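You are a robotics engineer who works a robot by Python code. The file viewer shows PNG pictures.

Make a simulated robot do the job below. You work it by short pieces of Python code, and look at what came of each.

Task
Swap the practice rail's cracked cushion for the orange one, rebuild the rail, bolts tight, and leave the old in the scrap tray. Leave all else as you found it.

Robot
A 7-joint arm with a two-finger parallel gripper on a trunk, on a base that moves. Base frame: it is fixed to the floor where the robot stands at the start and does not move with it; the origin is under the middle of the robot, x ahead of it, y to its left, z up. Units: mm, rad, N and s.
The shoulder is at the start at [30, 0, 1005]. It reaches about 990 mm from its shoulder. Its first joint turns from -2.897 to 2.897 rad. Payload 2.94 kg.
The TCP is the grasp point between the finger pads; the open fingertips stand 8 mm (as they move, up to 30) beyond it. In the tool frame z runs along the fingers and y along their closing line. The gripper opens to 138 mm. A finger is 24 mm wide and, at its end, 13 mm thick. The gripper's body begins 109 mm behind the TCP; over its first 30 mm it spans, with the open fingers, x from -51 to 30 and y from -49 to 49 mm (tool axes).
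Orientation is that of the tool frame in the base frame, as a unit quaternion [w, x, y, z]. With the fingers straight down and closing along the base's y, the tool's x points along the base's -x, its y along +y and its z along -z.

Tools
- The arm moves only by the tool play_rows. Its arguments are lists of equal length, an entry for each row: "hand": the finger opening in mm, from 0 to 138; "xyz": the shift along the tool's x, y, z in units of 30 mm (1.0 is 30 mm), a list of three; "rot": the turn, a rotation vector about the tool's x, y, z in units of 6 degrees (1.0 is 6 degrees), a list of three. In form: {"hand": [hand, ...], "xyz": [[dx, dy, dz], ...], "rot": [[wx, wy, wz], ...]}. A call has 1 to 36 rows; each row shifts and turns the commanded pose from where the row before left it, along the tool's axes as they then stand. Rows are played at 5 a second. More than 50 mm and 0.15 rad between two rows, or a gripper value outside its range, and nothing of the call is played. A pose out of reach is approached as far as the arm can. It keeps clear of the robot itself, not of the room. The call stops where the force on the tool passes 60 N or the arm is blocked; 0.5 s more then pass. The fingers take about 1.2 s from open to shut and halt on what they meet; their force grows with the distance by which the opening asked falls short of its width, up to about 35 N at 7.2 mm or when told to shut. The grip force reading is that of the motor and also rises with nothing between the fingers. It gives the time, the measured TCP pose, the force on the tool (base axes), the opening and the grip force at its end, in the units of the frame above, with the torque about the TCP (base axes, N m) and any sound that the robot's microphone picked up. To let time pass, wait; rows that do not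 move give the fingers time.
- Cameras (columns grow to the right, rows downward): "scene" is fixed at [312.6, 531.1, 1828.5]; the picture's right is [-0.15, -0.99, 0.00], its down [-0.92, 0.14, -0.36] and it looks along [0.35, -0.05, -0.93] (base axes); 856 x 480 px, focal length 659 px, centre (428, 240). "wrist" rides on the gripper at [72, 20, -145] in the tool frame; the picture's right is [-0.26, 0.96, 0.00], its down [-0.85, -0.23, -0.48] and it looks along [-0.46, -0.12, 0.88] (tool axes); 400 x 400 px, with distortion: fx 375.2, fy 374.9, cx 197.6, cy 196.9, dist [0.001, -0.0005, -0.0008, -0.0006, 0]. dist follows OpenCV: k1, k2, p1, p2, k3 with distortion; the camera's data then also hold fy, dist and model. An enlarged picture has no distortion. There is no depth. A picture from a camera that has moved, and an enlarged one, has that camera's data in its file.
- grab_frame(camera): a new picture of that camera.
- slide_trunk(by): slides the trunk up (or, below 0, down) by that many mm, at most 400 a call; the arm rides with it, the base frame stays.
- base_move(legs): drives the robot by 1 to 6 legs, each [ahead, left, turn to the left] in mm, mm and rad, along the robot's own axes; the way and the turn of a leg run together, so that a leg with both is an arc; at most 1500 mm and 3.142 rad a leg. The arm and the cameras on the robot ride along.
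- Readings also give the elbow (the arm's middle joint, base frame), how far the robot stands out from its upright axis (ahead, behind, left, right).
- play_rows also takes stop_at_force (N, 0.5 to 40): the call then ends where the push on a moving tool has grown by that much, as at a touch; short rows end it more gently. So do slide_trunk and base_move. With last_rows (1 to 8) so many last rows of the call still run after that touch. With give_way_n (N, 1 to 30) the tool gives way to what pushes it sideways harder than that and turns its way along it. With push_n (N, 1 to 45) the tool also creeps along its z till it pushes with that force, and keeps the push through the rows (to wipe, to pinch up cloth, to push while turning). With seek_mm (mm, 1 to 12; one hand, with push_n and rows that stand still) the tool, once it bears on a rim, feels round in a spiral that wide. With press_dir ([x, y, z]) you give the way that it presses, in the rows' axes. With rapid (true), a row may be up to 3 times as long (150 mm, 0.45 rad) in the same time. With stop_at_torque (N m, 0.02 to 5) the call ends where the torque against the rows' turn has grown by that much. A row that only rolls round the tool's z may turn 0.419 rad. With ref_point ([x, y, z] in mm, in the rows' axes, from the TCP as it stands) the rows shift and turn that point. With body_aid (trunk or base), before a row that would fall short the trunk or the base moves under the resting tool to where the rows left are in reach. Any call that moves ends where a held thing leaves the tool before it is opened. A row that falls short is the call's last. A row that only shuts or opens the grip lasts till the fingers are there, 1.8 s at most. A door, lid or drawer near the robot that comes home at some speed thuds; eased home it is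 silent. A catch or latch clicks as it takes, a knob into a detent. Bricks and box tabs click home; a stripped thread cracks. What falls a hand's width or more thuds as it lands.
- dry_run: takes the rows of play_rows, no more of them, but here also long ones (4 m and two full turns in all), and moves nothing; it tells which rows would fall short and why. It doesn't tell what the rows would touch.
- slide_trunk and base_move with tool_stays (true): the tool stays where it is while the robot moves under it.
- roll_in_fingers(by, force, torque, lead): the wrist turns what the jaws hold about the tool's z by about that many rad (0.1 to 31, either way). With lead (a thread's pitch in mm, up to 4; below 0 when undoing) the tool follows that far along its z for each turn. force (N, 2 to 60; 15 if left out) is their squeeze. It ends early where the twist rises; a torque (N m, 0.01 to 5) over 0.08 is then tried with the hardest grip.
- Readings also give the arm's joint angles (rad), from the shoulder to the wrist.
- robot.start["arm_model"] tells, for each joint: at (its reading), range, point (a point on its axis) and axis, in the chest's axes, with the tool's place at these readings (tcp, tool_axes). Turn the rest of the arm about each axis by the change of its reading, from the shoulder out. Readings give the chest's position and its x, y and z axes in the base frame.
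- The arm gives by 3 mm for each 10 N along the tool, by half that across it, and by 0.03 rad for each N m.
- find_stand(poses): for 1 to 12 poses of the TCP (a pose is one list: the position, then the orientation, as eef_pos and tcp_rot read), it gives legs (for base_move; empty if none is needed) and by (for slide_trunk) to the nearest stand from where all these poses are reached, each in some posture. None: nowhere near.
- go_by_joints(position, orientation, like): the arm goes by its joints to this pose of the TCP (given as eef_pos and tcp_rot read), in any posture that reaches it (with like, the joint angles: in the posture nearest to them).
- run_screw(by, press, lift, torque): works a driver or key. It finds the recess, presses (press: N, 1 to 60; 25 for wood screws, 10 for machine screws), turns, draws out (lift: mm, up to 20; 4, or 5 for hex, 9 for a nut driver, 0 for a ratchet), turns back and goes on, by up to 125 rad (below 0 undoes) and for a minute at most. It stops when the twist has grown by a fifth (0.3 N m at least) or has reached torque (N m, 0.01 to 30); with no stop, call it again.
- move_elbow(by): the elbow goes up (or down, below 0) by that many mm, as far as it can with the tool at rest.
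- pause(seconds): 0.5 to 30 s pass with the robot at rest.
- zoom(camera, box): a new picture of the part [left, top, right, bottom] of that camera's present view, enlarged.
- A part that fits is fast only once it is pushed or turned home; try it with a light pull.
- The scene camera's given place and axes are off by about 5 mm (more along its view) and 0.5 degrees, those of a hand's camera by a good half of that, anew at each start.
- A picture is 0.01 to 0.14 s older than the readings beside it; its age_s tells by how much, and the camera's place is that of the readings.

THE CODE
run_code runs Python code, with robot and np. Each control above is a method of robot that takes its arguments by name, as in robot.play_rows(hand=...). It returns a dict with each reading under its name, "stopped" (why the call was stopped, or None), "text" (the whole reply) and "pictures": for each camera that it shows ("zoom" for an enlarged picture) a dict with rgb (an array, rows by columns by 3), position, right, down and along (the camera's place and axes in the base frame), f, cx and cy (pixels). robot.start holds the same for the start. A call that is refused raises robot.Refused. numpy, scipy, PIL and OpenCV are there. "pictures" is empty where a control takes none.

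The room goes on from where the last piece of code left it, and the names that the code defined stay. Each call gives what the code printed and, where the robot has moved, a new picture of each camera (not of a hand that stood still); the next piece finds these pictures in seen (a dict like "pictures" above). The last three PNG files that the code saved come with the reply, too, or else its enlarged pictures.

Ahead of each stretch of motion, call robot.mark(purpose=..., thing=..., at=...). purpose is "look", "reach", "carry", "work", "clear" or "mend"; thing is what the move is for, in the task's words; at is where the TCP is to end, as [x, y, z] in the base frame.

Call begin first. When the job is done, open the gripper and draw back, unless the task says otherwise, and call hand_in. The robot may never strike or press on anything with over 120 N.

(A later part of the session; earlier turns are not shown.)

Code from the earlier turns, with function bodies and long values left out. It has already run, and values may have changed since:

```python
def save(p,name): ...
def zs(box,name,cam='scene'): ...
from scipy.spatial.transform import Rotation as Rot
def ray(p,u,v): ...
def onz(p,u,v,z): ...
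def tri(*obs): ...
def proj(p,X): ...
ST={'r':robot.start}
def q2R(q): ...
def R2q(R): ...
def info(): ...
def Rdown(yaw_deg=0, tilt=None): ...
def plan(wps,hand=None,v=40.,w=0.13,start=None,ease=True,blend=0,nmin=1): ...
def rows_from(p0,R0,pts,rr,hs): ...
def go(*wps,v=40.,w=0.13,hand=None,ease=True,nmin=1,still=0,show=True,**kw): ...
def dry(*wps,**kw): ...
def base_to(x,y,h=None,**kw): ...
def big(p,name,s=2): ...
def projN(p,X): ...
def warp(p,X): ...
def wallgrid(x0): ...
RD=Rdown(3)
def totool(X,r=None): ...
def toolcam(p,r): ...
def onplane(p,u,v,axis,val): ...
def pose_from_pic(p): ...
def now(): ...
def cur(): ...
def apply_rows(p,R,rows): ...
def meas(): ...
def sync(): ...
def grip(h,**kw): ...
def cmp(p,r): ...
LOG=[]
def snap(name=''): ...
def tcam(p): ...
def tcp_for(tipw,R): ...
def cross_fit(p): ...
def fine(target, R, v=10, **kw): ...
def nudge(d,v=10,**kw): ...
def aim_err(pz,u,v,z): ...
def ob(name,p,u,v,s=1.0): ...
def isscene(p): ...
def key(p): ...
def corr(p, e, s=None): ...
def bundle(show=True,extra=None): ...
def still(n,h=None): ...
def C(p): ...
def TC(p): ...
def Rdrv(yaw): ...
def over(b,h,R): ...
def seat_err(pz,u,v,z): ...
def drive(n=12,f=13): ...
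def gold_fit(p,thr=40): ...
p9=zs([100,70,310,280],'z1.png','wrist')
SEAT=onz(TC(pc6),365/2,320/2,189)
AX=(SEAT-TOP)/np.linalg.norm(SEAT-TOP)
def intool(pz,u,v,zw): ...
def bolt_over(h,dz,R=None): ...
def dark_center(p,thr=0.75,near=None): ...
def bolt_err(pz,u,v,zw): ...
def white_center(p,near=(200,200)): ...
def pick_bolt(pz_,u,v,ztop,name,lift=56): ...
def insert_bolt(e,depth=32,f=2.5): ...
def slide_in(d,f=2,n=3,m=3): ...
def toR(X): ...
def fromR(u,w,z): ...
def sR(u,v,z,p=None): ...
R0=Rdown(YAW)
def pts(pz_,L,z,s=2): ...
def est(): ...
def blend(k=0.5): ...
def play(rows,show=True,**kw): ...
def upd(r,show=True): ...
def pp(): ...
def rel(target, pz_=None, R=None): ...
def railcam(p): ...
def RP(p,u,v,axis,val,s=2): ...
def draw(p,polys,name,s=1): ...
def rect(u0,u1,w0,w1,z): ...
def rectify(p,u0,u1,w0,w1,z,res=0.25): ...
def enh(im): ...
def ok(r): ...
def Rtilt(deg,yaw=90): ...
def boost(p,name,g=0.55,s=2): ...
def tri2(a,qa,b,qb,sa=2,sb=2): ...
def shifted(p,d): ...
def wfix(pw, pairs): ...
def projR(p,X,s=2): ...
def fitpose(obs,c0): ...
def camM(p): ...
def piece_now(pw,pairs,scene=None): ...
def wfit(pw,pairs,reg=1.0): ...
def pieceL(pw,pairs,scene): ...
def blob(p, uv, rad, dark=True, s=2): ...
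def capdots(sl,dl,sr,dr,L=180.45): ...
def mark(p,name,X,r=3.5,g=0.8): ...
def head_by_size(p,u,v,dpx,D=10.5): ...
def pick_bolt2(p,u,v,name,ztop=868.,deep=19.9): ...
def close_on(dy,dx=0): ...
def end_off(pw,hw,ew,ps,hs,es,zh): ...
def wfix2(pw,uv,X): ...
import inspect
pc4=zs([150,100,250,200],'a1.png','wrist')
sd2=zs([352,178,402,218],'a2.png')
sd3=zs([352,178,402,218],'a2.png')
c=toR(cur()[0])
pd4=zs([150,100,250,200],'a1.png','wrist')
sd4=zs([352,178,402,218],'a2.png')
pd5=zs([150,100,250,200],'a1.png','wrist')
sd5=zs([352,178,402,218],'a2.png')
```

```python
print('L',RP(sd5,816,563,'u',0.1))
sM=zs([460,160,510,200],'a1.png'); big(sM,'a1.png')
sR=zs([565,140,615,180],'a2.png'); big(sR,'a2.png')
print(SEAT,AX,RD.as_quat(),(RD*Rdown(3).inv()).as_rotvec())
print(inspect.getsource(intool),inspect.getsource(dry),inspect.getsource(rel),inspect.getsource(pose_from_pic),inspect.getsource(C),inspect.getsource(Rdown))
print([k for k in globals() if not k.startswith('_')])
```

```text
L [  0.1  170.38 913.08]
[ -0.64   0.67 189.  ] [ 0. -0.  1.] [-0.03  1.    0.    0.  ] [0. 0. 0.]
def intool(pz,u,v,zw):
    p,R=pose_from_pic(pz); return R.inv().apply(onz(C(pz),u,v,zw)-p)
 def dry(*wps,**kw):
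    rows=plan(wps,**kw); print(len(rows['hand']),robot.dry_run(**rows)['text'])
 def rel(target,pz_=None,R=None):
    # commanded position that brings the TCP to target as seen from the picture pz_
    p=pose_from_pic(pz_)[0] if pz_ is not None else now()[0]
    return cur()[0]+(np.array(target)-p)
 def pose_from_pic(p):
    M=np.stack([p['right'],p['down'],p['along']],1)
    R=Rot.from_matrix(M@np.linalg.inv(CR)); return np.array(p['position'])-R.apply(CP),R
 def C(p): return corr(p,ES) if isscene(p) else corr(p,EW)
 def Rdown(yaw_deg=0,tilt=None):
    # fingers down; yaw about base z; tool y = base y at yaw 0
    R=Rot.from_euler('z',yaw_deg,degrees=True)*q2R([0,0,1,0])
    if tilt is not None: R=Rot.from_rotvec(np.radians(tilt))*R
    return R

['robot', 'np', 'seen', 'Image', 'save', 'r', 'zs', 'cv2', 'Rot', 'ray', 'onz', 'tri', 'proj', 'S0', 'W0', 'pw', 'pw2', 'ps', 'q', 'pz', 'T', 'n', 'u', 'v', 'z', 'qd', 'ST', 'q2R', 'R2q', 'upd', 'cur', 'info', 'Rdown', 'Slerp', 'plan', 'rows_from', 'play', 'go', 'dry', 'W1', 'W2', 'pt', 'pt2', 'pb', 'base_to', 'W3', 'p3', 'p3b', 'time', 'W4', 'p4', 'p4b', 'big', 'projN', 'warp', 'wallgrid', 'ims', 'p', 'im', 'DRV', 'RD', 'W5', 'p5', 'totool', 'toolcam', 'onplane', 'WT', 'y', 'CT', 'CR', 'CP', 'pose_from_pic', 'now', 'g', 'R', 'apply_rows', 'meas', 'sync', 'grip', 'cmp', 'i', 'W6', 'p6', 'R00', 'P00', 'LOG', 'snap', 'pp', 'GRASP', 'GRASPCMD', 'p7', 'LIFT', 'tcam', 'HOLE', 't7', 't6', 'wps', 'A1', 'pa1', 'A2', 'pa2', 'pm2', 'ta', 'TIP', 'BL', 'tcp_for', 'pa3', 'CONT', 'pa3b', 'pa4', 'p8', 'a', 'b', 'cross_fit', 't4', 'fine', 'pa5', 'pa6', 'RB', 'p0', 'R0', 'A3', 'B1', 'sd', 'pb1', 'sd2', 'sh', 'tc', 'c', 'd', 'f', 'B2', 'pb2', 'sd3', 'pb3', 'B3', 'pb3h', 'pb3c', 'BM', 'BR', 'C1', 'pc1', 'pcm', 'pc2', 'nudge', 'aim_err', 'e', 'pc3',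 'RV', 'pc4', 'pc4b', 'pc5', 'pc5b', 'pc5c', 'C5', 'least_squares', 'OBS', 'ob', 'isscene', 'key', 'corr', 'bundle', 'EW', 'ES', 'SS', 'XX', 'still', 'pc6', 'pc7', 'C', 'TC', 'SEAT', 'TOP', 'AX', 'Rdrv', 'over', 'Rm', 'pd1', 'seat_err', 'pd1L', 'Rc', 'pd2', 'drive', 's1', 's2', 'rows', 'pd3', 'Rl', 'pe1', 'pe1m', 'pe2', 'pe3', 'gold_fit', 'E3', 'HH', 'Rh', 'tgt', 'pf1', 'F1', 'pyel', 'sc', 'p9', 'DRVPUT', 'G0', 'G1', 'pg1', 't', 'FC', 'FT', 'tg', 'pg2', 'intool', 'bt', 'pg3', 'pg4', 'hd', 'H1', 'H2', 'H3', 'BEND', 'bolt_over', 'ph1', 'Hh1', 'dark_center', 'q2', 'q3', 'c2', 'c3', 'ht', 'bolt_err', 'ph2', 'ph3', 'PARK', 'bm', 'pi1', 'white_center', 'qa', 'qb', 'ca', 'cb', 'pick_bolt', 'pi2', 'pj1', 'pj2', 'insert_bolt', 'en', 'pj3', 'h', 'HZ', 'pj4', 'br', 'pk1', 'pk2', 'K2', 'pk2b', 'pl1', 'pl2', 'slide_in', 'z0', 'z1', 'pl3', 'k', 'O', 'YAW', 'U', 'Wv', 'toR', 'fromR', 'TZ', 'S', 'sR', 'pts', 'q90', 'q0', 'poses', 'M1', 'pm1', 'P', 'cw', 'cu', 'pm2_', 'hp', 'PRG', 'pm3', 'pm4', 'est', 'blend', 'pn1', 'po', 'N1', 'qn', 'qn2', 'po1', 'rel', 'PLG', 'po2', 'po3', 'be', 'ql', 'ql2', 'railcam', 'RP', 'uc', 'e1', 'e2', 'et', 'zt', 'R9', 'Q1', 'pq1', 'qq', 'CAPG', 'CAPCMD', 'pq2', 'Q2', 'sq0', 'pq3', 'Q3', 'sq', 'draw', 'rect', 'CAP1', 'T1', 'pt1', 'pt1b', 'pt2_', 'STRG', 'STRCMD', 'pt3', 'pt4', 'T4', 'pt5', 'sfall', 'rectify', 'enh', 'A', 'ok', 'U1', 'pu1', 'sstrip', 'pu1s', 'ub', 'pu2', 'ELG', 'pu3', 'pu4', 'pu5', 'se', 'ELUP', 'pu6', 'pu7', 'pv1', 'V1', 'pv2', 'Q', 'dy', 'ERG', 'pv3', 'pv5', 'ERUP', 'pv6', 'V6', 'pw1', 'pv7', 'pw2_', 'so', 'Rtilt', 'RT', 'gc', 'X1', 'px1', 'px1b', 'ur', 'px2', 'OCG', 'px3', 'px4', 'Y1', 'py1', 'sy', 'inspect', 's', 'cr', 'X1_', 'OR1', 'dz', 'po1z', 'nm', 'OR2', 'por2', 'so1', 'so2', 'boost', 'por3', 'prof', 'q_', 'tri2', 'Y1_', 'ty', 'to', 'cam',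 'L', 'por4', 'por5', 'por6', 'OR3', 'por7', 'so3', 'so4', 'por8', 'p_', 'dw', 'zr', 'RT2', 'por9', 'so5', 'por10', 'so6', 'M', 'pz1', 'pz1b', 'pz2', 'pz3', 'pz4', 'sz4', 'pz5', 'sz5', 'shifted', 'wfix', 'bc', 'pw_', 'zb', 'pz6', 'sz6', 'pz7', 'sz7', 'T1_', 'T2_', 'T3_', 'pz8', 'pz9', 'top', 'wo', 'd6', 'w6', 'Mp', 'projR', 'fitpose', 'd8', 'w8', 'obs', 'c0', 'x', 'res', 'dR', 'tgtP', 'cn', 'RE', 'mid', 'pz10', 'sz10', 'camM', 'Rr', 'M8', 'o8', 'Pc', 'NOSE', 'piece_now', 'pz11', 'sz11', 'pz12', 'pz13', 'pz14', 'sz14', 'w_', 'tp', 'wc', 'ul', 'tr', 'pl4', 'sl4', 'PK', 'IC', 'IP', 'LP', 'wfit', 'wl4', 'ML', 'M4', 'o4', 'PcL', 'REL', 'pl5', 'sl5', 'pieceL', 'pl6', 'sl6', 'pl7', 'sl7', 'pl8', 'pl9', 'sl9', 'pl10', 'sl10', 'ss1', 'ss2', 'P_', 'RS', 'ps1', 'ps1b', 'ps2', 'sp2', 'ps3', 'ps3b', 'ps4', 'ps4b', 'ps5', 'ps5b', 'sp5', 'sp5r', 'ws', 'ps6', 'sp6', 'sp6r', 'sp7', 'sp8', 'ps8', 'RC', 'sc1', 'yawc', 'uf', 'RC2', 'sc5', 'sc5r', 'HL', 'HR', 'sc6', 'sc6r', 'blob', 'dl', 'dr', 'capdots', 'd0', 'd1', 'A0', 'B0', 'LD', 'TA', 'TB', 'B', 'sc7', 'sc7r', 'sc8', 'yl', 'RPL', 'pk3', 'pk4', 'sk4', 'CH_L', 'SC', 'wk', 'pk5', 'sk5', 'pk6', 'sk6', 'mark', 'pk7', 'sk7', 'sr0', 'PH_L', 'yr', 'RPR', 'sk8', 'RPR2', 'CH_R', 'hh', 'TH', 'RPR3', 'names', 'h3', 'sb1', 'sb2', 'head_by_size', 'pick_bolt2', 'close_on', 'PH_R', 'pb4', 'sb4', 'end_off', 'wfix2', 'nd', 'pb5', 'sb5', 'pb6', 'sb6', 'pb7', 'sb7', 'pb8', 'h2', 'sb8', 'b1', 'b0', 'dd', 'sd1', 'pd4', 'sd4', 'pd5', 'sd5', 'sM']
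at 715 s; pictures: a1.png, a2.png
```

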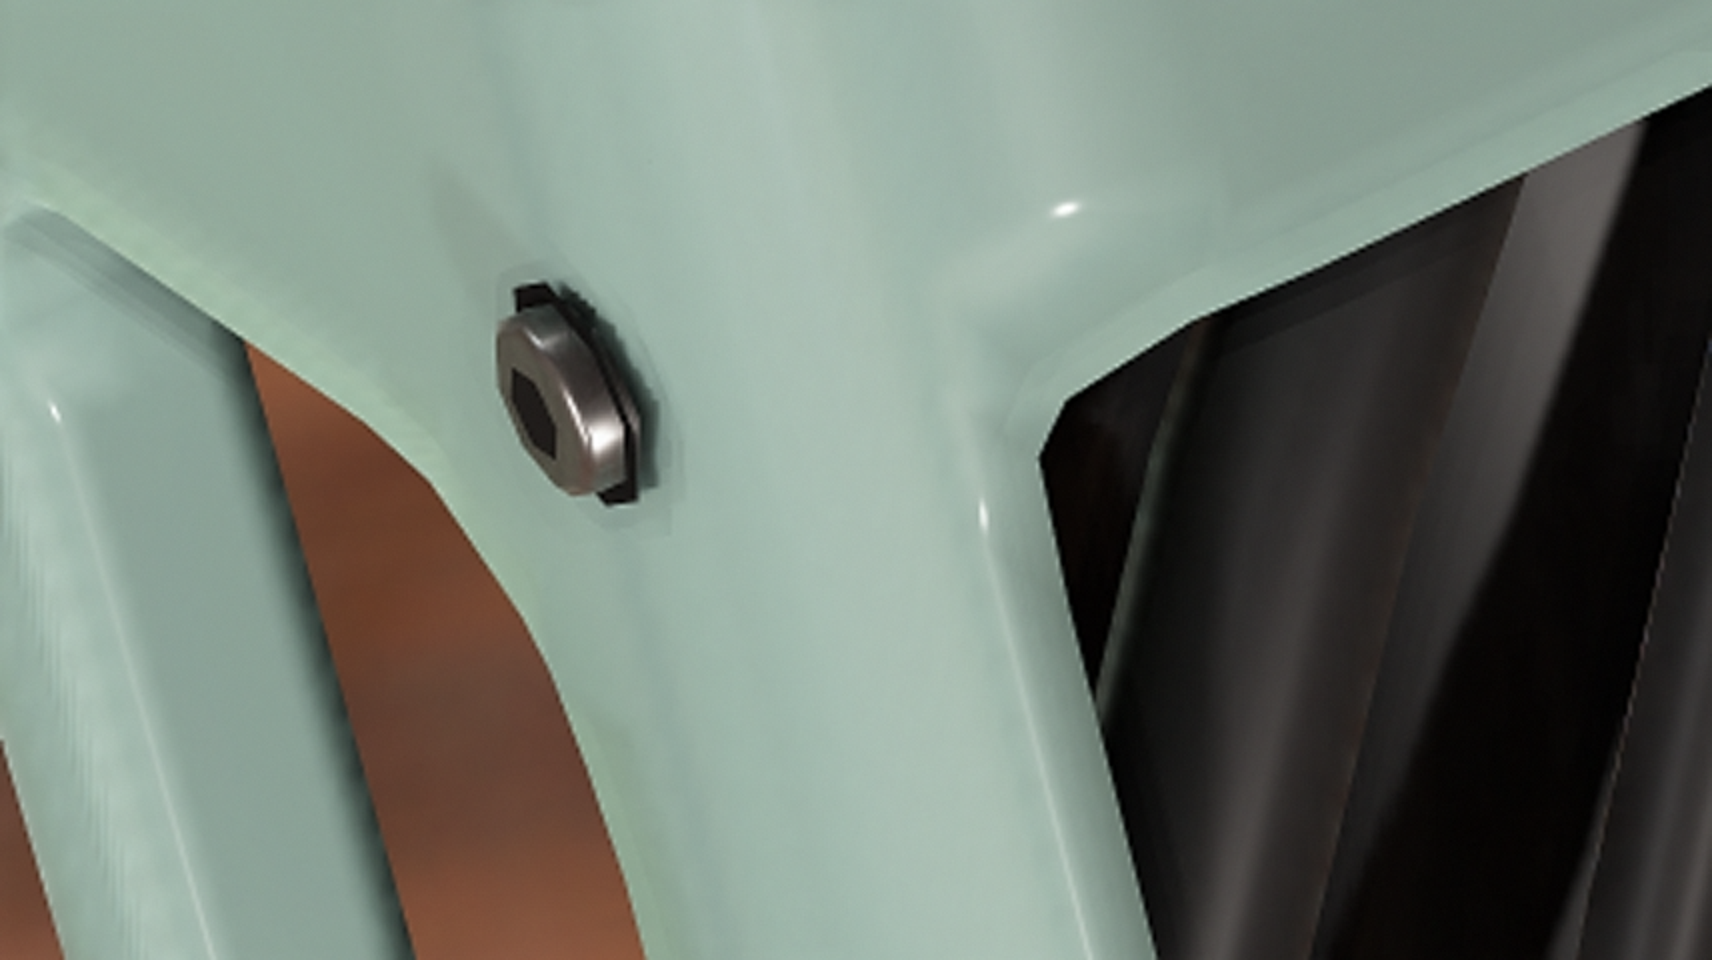

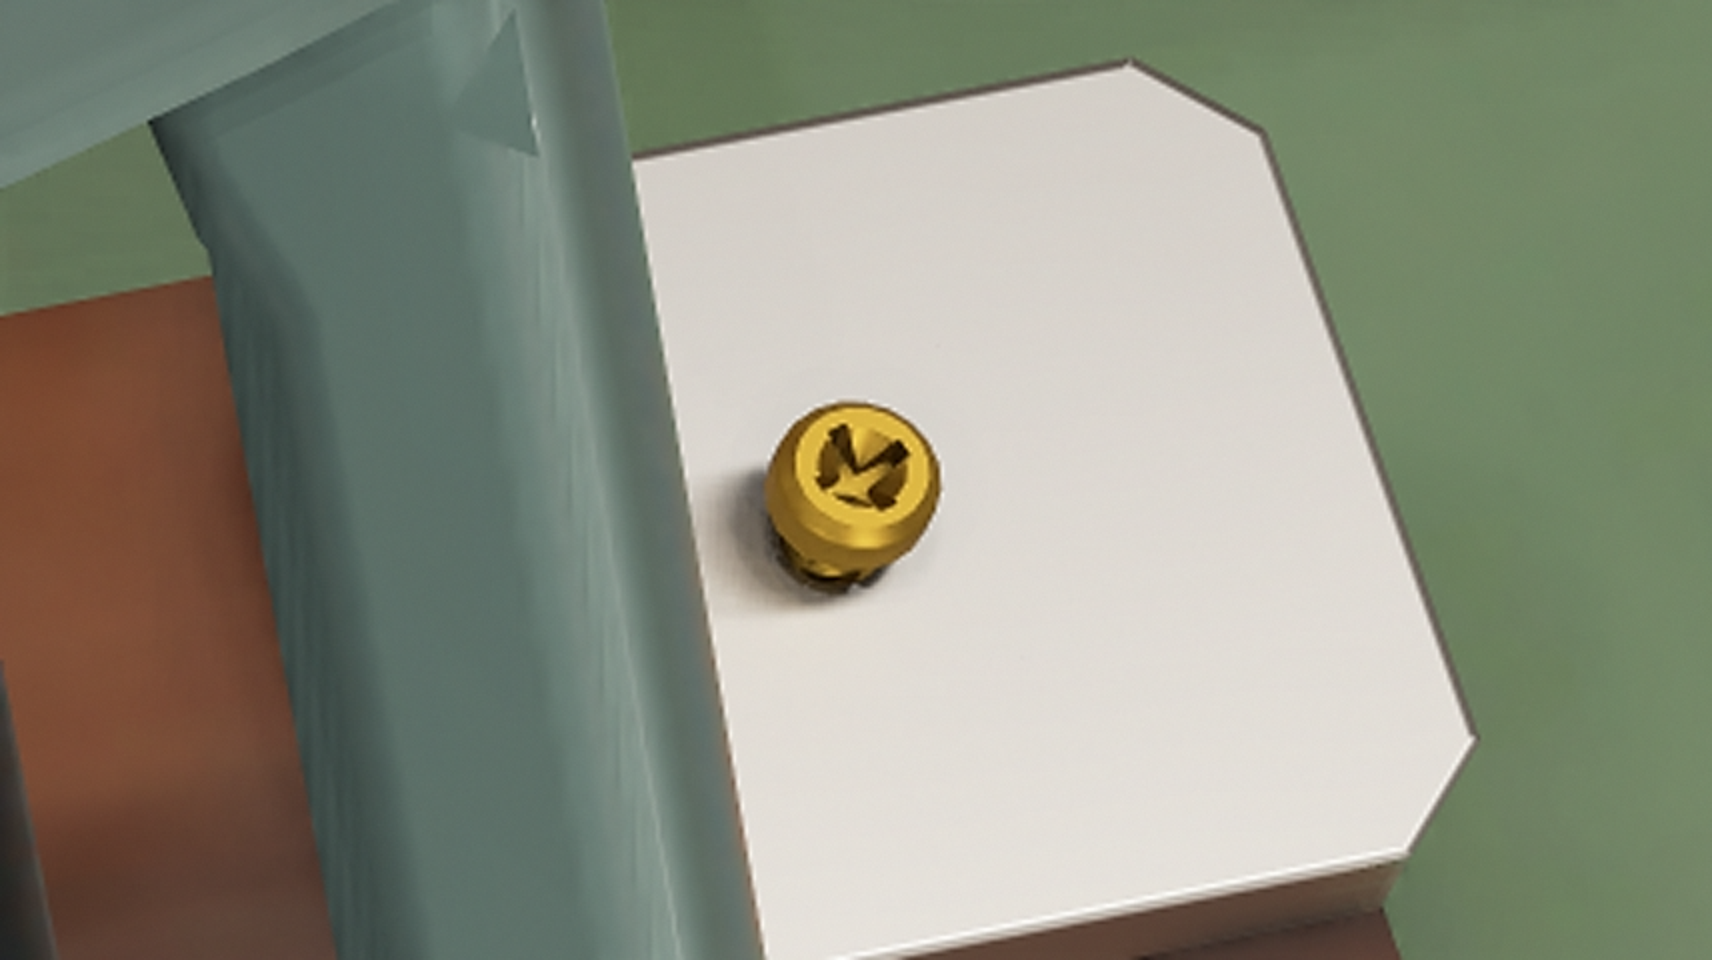

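```python
print('R',RP(sR,863,466,'u',0.1),RP(sR,863,466,'z',912))
for k in ('DRV','GRASP','GRASPCMD','LIFT','HOLE','DRVPUT','TIP','TOP','TC','CONT','BL','BM','BR','P00','PARK'):
    v_=globals()[k]; print(k, v_ if not isinstance(v_,tuple) else [x if not isinstance(x,Rot) else x.as_quat() for x in v_])
print(type(LOG), len(LOG))
try:
    for k in LOG: print(k if not isinstance(LOG,dict) else (k,), end=' ; ')
except Exception as e: print(e)
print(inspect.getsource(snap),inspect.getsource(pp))
sdv=zs([170,0,330,60],'a1.png'); big(sdv,'a1.png')
big(p9,'a2.png')
```

```text
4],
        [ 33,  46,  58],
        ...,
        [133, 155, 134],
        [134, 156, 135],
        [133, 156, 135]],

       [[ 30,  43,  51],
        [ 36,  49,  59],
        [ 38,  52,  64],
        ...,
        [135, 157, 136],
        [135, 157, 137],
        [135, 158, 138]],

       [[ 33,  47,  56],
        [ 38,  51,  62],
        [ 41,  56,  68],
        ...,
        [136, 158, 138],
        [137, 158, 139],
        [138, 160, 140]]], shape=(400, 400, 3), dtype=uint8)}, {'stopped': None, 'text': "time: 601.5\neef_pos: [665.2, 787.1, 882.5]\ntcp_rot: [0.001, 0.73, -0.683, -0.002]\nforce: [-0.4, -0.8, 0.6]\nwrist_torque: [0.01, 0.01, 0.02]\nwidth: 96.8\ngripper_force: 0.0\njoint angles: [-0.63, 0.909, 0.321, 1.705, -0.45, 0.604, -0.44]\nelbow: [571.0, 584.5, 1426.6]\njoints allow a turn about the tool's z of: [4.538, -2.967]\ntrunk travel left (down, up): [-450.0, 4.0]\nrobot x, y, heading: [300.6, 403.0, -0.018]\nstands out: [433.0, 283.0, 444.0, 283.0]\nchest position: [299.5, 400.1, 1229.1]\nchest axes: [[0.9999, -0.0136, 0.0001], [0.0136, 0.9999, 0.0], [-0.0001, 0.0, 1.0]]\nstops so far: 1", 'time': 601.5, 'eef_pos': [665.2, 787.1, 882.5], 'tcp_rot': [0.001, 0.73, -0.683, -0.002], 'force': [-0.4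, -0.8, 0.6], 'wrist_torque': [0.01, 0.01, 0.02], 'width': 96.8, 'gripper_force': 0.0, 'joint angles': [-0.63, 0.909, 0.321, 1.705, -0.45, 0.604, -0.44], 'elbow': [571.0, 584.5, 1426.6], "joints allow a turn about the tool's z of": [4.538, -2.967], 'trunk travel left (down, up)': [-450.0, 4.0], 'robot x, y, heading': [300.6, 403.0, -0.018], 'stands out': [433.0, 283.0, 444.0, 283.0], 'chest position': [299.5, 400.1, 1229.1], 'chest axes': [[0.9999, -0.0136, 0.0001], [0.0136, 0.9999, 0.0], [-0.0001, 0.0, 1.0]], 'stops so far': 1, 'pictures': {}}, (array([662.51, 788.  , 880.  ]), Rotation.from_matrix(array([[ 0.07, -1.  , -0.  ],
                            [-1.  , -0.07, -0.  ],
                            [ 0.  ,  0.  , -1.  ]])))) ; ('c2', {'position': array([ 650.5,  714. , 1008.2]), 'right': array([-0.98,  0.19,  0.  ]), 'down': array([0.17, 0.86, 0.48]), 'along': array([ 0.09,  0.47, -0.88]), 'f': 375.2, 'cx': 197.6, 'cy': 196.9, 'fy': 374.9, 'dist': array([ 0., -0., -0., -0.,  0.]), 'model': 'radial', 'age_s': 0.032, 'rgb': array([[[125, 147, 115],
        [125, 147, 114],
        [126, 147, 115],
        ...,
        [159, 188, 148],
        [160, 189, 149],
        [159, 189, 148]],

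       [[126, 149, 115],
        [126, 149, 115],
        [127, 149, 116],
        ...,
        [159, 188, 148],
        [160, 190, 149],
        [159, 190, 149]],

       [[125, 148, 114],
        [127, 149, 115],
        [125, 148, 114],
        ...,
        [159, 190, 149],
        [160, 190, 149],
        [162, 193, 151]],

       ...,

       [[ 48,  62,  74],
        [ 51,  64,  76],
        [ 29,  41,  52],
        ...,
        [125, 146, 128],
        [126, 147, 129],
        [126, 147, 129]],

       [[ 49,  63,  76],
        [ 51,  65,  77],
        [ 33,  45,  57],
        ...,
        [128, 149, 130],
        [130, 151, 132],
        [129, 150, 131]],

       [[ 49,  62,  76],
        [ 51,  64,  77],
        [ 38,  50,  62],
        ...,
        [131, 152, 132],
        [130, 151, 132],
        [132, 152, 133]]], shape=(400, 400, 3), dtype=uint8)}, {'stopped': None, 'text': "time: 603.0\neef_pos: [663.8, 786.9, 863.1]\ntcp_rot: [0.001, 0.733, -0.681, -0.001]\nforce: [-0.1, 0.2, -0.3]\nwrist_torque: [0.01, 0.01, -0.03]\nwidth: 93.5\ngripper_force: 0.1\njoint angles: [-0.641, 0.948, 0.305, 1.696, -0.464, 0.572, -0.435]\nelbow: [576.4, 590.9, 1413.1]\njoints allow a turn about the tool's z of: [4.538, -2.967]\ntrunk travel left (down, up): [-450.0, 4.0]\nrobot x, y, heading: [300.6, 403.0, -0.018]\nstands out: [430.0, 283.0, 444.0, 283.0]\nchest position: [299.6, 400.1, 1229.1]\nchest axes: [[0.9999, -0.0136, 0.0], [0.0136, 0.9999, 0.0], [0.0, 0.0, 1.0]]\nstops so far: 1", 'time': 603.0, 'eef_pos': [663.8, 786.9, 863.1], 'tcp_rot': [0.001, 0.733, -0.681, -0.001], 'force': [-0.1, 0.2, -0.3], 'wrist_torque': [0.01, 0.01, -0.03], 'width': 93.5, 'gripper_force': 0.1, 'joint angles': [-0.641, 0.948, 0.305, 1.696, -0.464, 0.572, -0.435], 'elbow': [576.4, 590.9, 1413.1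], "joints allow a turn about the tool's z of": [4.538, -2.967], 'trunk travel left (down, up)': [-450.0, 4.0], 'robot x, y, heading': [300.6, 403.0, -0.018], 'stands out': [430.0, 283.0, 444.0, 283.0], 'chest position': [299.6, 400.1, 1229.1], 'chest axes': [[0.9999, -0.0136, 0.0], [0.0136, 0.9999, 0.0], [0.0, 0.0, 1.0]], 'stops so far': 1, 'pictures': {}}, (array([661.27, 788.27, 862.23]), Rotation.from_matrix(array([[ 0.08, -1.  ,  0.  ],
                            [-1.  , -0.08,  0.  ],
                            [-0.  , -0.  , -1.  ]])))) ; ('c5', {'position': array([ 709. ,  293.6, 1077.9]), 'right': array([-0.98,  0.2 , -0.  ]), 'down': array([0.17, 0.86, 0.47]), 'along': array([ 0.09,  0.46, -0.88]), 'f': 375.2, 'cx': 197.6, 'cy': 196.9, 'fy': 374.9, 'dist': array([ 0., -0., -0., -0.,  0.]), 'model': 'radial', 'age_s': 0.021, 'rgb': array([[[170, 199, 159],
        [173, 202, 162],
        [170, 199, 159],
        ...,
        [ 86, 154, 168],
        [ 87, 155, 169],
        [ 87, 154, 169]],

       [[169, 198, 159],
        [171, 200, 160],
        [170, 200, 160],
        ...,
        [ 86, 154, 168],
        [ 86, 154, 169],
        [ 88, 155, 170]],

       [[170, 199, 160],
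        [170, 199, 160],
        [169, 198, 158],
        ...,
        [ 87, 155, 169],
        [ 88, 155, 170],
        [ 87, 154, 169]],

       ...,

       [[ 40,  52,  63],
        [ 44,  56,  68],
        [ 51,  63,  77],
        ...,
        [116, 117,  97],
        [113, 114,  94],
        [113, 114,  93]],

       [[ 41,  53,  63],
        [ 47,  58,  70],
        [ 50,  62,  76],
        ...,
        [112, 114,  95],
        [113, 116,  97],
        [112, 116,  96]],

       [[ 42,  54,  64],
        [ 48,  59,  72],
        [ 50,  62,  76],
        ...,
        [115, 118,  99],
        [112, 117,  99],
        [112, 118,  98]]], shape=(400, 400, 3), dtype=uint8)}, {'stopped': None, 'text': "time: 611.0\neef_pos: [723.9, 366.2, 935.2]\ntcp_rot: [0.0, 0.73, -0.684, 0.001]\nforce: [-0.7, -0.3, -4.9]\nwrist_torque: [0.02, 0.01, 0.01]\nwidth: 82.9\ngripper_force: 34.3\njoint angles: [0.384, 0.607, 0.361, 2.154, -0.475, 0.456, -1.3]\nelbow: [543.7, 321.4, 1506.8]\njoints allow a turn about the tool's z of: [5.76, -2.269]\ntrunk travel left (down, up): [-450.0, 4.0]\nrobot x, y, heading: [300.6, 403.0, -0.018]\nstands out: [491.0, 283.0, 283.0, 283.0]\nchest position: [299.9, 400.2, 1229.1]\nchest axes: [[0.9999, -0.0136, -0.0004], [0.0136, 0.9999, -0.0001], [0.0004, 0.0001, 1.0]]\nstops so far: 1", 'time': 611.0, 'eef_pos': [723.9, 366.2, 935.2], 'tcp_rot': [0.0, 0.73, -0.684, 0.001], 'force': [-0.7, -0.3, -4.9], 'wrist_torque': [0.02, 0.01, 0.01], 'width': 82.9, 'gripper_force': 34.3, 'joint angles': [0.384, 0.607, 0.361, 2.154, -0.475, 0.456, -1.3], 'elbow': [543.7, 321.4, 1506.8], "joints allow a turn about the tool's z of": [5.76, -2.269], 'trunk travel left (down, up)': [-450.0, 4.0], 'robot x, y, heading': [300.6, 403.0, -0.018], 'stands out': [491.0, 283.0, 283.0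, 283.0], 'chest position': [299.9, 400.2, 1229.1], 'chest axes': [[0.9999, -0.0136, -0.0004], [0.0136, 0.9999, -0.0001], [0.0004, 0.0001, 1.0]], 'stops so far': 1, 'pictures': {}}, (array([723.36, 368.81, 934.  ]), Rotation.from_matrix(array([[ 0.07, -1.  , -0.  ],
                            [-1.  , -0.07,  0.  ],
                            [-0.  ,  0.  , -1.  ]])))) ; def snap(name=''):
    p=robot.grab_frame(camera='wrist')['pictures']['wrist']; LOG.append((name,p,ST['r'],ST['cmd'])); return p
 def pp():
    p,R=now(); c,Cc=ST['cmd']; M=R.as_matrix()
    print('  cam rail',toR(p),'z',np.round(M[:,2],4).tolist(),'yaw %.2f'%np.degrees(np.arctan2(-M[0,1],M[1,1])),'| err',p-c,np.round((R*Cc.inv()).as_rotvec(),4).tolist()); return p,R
at 715 s; pictures: a1.png, a2.png
```

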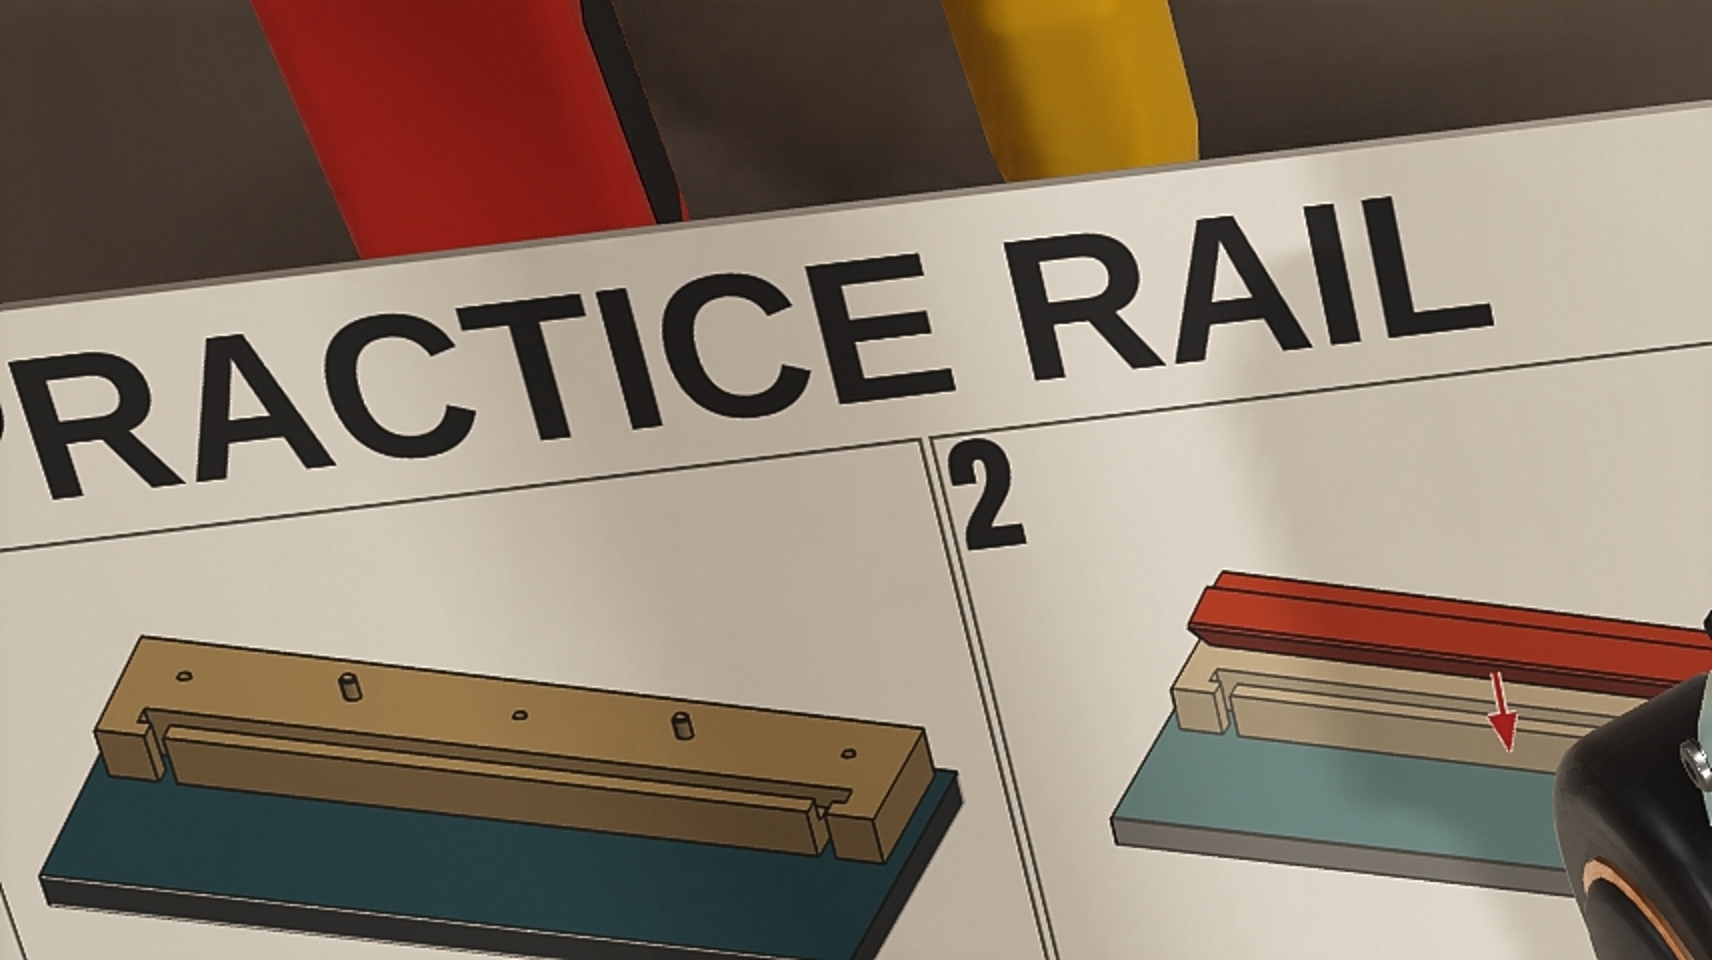

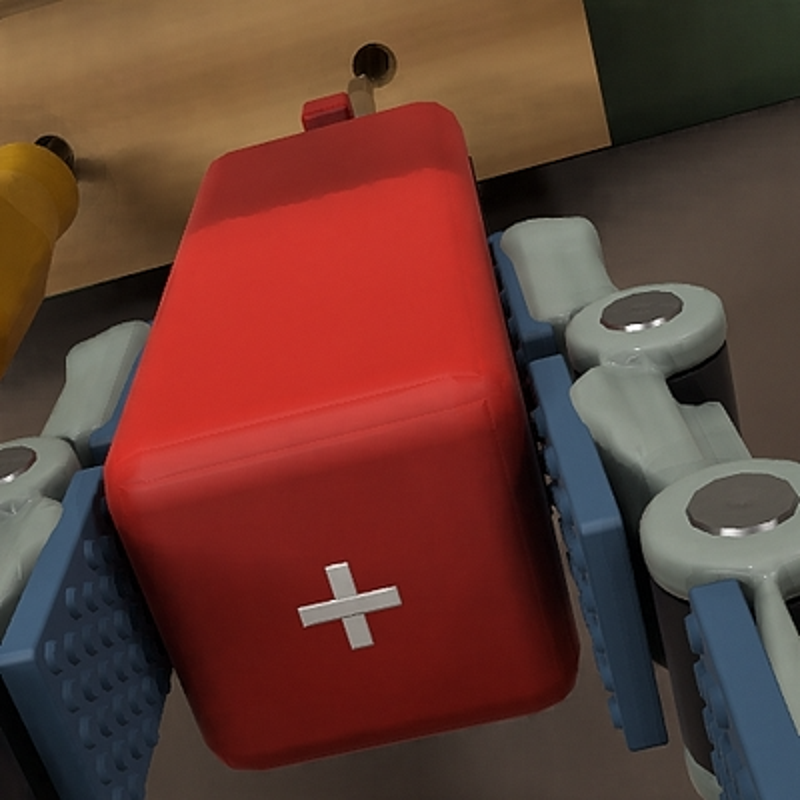

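```python
print('R',RP(sR,863,466,'u',0.1),RP(sR,863,466,'z',912))
def sh_(v_):
    if isinstance(v_,Rot): return np.round((v_*Rdown(0).inv()).as_rotvec(degrees=True),2).tolist()
    if isinstance(v_,(tuple,list)): return [sh_(x) for x in v_]
    if isinstance(v_,np.ndarray): return np.round(v_,2).tolist() if v_.size<10 else 'arr'
    if isinstance(v_,dict): return 'dict'
    return v_
for k in ('DRV','GRASP','GRASPCMD','LIFT','HOLE','DRVPUT','TIP','TOP','TC','CONT','BL','BM','BR','RB','Rm','Rl','Rh','HH'):
    print(k, sh_(globals()[k]))
for e_ in LOG[:32]: print(e_[0],e_[2]['time'],e_[2]['eef_pos'],e_[2]['robot x, y, heading'],e_[2]['width'],e_[2]['joint angles'])
```

```text
R [   0.1  -170.06  913.09] [   0.59 -170.48  912.  ]
DRV [1043.7, 743.8, 1018.0]
GRASP [[1045.23, 747.28, 1018.04], [-0.18, 0.09, 3.3]]
GRASPCMD [[1044.0, 746.0, 1018.0], [0.0, -0.0, 3.0]]
LIFT [[1043.89, 746.98, 1103.19], [-0.24, 0.15, 3.32]]
HOLE [1044.96, 745.46, 896.0]
DRVPUT [[1042.91, 748.36, 1021.47], [0.17, -0.18, 3.02]]
TIP [-5.65, -2.75, 193.5]
TOP [-1.17, 1.62, -30.0]
TC <function TC at 0x7f2f91ff0a40>
CONT [[724.55, 535.38, 1092.43], [-0.2, -0.68, 2.88]]
BL [-56.25, 199.83, 871.0]
BM [732.1, 367.6, 900.0]
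BR [745.26, 195.81, 904.0]
RB [0.0, 0.0, -176.5]
Rm [-0.17, 5.2, 3.79]
Rl [0.07, 0.52, 3.0]
Rh [0.25, -0.13, 3.0]
HH [1045.6, 748.0, 895.0]
grasp 27.2 [1044.8, 744.8, 1019.7] [380.5, 519.9, -0.014] 42.1 [-0.244, 1.077, 0.274, 0.848, -0.258, 1.246, 0.391]
lift 31.0 [1044.3, 747.9, 1102.7] [380.5, 519.9, -0.014] 42.1 [-0.26, 1.014, 0.278, 0.723, -0.239, 1.431, 0.372]
a1 34.5 [789.0, 473.2, 1229.1] [380.5, 519.9, -0.014] 42.1 [0.332, 0.019, 0.223, 1.906, -0.009, 1.22, -0.176]
a2 36.3 [723.0, 534.1, 1116.1] [380.5, 519.9, -0.014] 42.1 [0.248, -0.026, 0.3, 2.306, 0.003, 0.864, -0.023]
a3 79.9 [722.1, 540.2, 1095.5] [380.5, 519.9, -0.014] 42.1 [0.218, 0.024, 0.304, 2.327, -0.023, 0.81, 0.031]
b1 85.8 [535.0, 106.2, 1027.6] [380.5, 519.8, -0.014] 42.1 [0.897, 0.464, -0.445, 2.004, 0.295, 0.737, 1.545]
b2 87.5 [544.5, 102.5, 895.8] [380.5, 519.9, -0.014] 42.1 [1.007, 0.761, -0.295, 1.99, 0.475, 0.461, 1.41]
b3 89.9 [568.7, 106.7, 896.9] [380.5, 519.9, -0.014] 42.1 [0.934, 0.768, -0.314, 1.97, 0.473, 0.478, 1.473]
c1 95.4 [733.7, 204.9, 1123.9] [380.5, 519.9, -0.014] 42.1 [0.942, 0.316, 0.215, 1.855, -0.082, 0.976, -0.761]
c5 275.0 [748.5, 202.9, 1100.3] [380.5, 519.9, -0.014] 42.1 [1.009, 0.387, 0.353, 1.841, -0.209, 0.944, -1.773]
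e3 320.5 [722.9, 539.4, 1109.7] [380.5, 519.9, -0.014] 42.1 [0.518, -0.009, 0.585, 2.314, 0.009, 0.845, -0.002]
f1 325.2 [1043.7, 746.4, 1105.8] [380.5, 519.9, -0.014] 42.1 [-0.246, 1.009, 0.305, 0.728, -0.262, 1.435, 0.382]
g0 332.2 [1045.8, 747.3, 1096.6] [380.5, 519.9, -0.014] 61.5 [-0.241, 1.028, 0.332, 0.721, -0.288, 1.428, 0.389]
g1 335.5 [723.0, 536.0, 974.4] [380.5, 519.9, -0.014] 24.5 [0.168, 0.34, 0.244, 2.426, -0.216, 0.393, 0.194]
h1 345.8 [632.4, 67.2, 927.2] [380.5, 519.9, -0.014] 11.0 [1.201, 0.773, 0.127, 1.758, -0.155, 0.62, -1.04]
k2 378.5 [746.4, 199.4, 990.0] [380.5, 519.9, -0.014] 10.7 [0.82, 0.571, 0.08, 1.902, -0.066, 0.677, -0.768]
m1 393.5 [747.3, 196.9, 973.3] [300.7, 403.1, -0.018] 83.7 [0.489, 0.599, 0.061, 1.916, -0.058, 0.627, -0.471]
n1 402.0 [614.9, 177.1, 893.8] [300.6, 403.0, -0.018] 68.8 [0.682, 0.644, 0.04, 2.246, -0.098, 0.255, -0.637]
q1 421.5 [723.4, 369.8, 943.5] [300.6, 403.0, -0.018] 96.4 [0.445, 0.597, 0.438, 2.152, -0.513, 0.497, -1.264]
q2 425.1 [724.3, 370.6, 915.0] [300.6, 403.0, -0.018] 82.7 [0.393, 0.668, 0.379, 2.14, -0.562, 0.436, -1.218]
q3 428.1 [724.1, 370.0, 954.2] [300.6, 403.0, -0.018] 82.7 [0.461, 0.574, 0.459, 2.152, -0.494, 0.522, -1.278]
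cap1 435.6 [663.3, 788.8, 864.7] [300.6, 403.0, -0.018] 96.1 [-0.621, 0.956, 0.344, 1.693, -0.532, 0.59, -0.372]
t1 439.0 [689.0, 366.8, 944.3] [300.6, 403.0, -0.018] 33.7 [0.443, 0.538, 0.41, 2.269, -0.522, 0.421, -1.26]
t4 446.1 [688.4, 367.8, 942.2] [300.6, 403.0, -0.018] 23.2 [0.436, 0.543, 0.405, 2.271, -0.527, 0.415, -1.251]
u1 457.6 [680.6, 538.8, 935.5] [300.6, 403.0, -0.018] 19.8 [-0.375, 0.55, 0.017, 2.206, -0.037, 0.396, 0.344]
elup 466.5 [679.4, 536.6, 966.3] [300.6, 403.0, -0.018] 8.1 [-0.368, 0.459, 0.023, 2.224, -0.031, 0.457, 0.335]
v1 477.2 [700.1, 194.6, 928.5] [300.6, 403.0, -0.018] 20.2 [0.564, 0.635, 0.086, 2.054, -0.103, 0.461, -0.485]
erup 485.6 [702.7, 195.6, 962.7] [300.6, 403.0, -0.018] 8.1 [0.562, 0.548, 0.091, 2.061, -0.094, 0.532, -0.483]
v6 489.9 [649.8, 114.2, 885.3] [300.6, 403.0, -0.018] 8.1 [0.759, 0.747, 0.059, 2.021, -0.122, 0.37, -0.682]
x1 496.2 [669.8, 366.9, 921.7] [300.6, 403.0, -0.018] 73.5 [0.321, 0.529, 0.244, 2.4, -0.66, 0.178, -1.117]
y1 510.8 [910.6, 149.7, 915.6] [300.6, 403.0, -0.018] 58.1 [0.693, 1.079, 0.497, 1.267, -0.534, 0.84, -1.752]
x 510.8 [910.6, 149.7, 915.6] [300.6, 403.0, -0.018] 58.1 [0.693, 1.079, 0.497, 1.267, -0.534, 0.84, -1.752]
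at 715 s; pictures: none, as the robot has not moved
```

```python
robot.mark(purpose="reach",thing="electric screwdriver",at=[1044,746.5,1019])
c,Rc=cur()
r=go((c+[0,0,30],R0,30),(np.array([735,545,1165.]),RD,62),v=40)
if ok(r):
    r=base_to(380,520)
    print(r['robot x, y, heading'],r['stopped'])
    ST['cmd']=est(); print(sh_(cur()))
```

```text
t 717.1 rail [  13.2  176.2 1163.1] F [ 0.6 -0.7 -0.3] Tq [-0.02  0.   -0.03] w 62.0 gf 0.0 
t 718.9 rail [  98.   295.  1162.9] F [ 0.2 -0.8  0.2] Tq [0.04 0.   0.02] w 62.0 gf 0.0 
[377.3, 521.2, -0.007] None
[[811.81, 670.24, 1162.34], [0.06, -0.06, 3.12]]
at 719 s; pictures: scene, wrist
```

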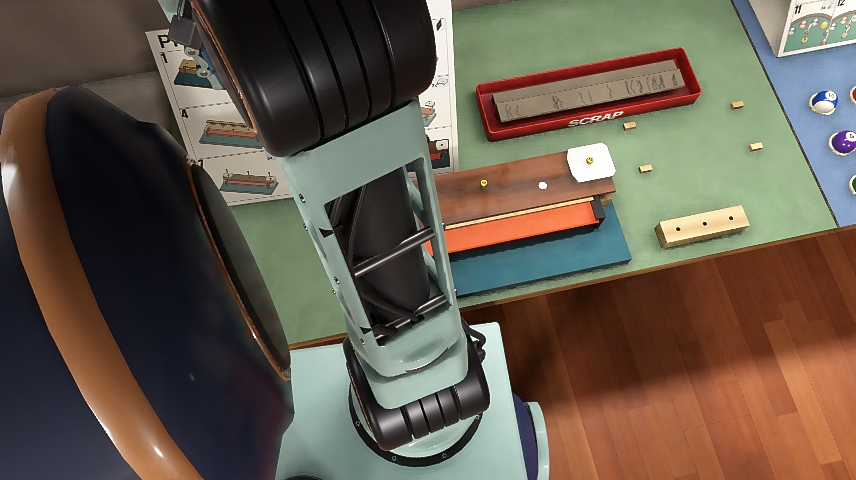

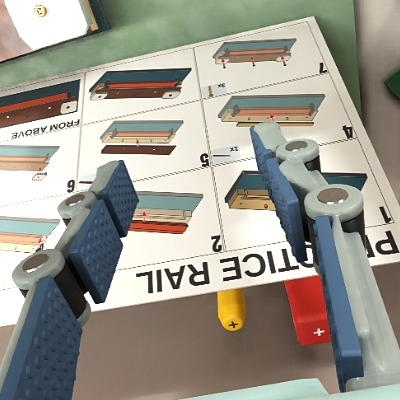

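```python
wps=[(np.array([935,715,1178.]),RD),(np.array([1025,742,1155.]),RD),(np.array([1043.5,746.5,1120.]),RD),(np.array([1043.5,746.5,1092.]),RD)]
rows=plan(wps,v=36); d=robot.dry_run(**rows); print(d['text'])
if 'every row is in reach' in d['text']:
    r=play(rows); pp()
    pe_=zs([100,100,300,300],'a1.png','wrist'); big(pe_,'a1.png')
    g0=[e_ for e_ in LOG if e_[0]=='g0'][0]; big(g0[1],'a2.png'); print(sh_(pose_from_pic(g0[1])),sh_(now()))
```

```text
every row is in reach
t 721.4 rail [ 333.9  352.4 1092. ] F [-1.3 -0.6  0.9] Tq [ 0.03 -0.03  0.03] w 62.0 gf 0.0 
  cam rail [ 333.04  352.72 1093.31] z [0.0016, 0.0004, -1.0] yaw 3.01 | err [-0.71 -2.54  1.31] [0.0004, -0.0016, 0.0002]
[[1046.33, 747.98, 1096.39], [-0.11, 0.12, 3.22]] [[1042.79, 743.96, 1093.31], [0.02, -0.09, 3.01]]
at 721 s; pictures: scene, wrist, a1.png, a2.png
```

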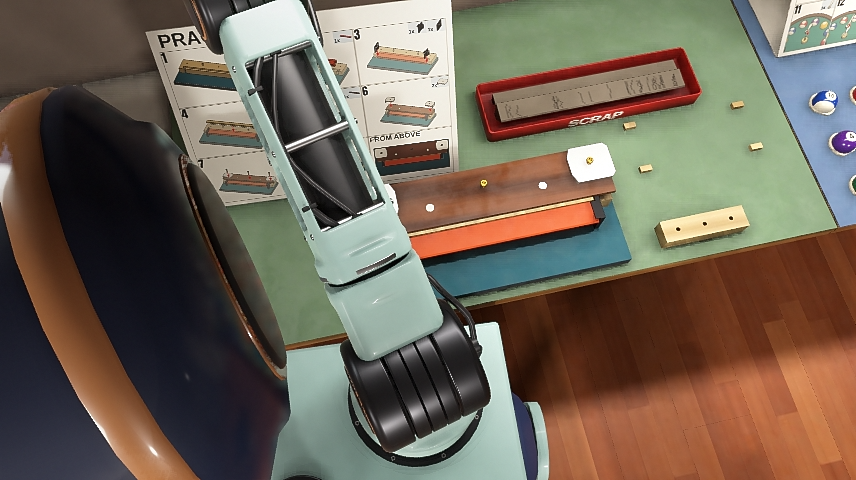

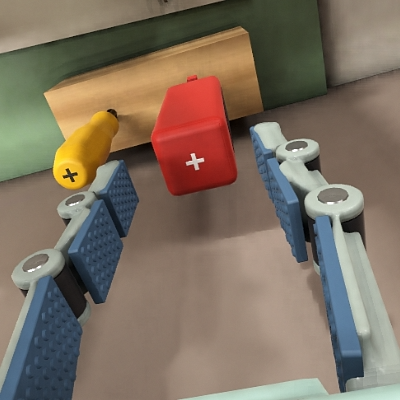

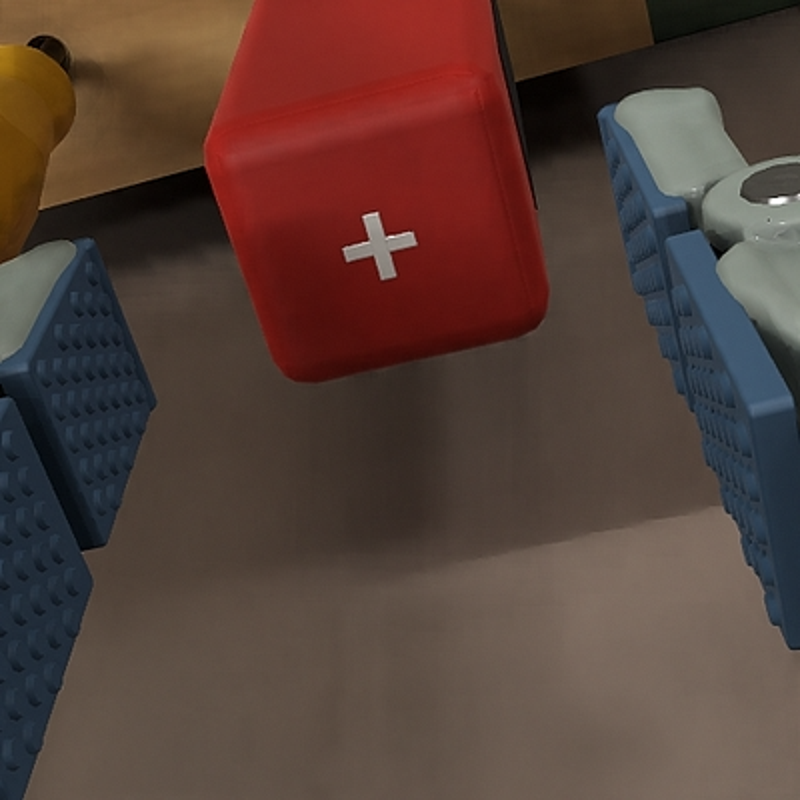

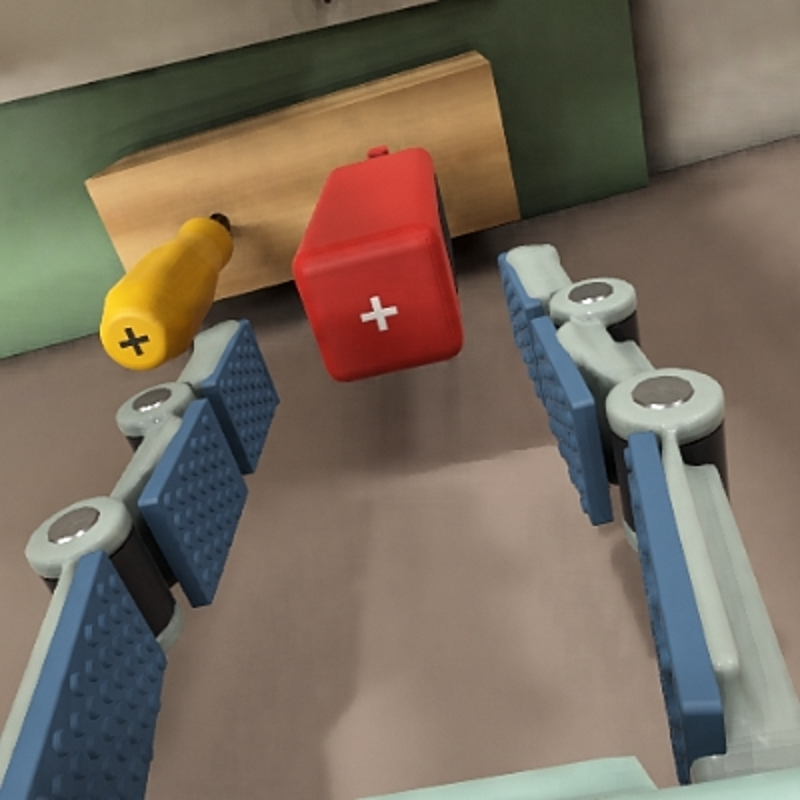

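```python
bt=intool(pe_,379/2,245/2,1049.); print(bt)
c,Rc=cur(); d=Rc.apply([bt[0]+0.5,bt[1]-0.8,bt[2]+30]); print(d)
r=go((c+d*[1,1,0.3],Rc,60),(c+d,Rc,56),v=18,stop_at_force=5)
if ok(r):
    pe2_=robot.grab_frame(camera='wrist')['pictures']['wrist']; big(pe2_,'a1.png')
    r=grip(0); 
    GR2=now(); GR2C=cur(); print(sh_(GR2),sh_(GR2C))
    pe3_=snap('grasp2'); big(pe3_,'a2.png')
    big([e_ for e_ in LOG if e_[0]=='grasp'][0][1],'a3.png')
```

```text
[-6.07  0.69 44.32]
[  5.56   0.18 -74.32]
t 724.7 rail [ 340.3  354.2 1018.8] F [0.1 0.1 0.5] Tq [0.04 0.   0.  ] w 57.2 gf 0.1 
t 725.8 rail [ 340.2  354.4 1019.1] F [ 0.   0.2 -0.1] Tq [0.01 0.03 0.02] w 41.9 gf 34.7 mean force: [0.08, 0.26, -0.01]
[[1049.33, 744.74, 1018.15], [-0.05, 0.13, 3.0]] [[1049.06, 746.68, 1017.68], [-0.0, 0.0, 3.0]]
at 726 s; pictures: scene, wrist, a1.png, a2.png, a3.png
```

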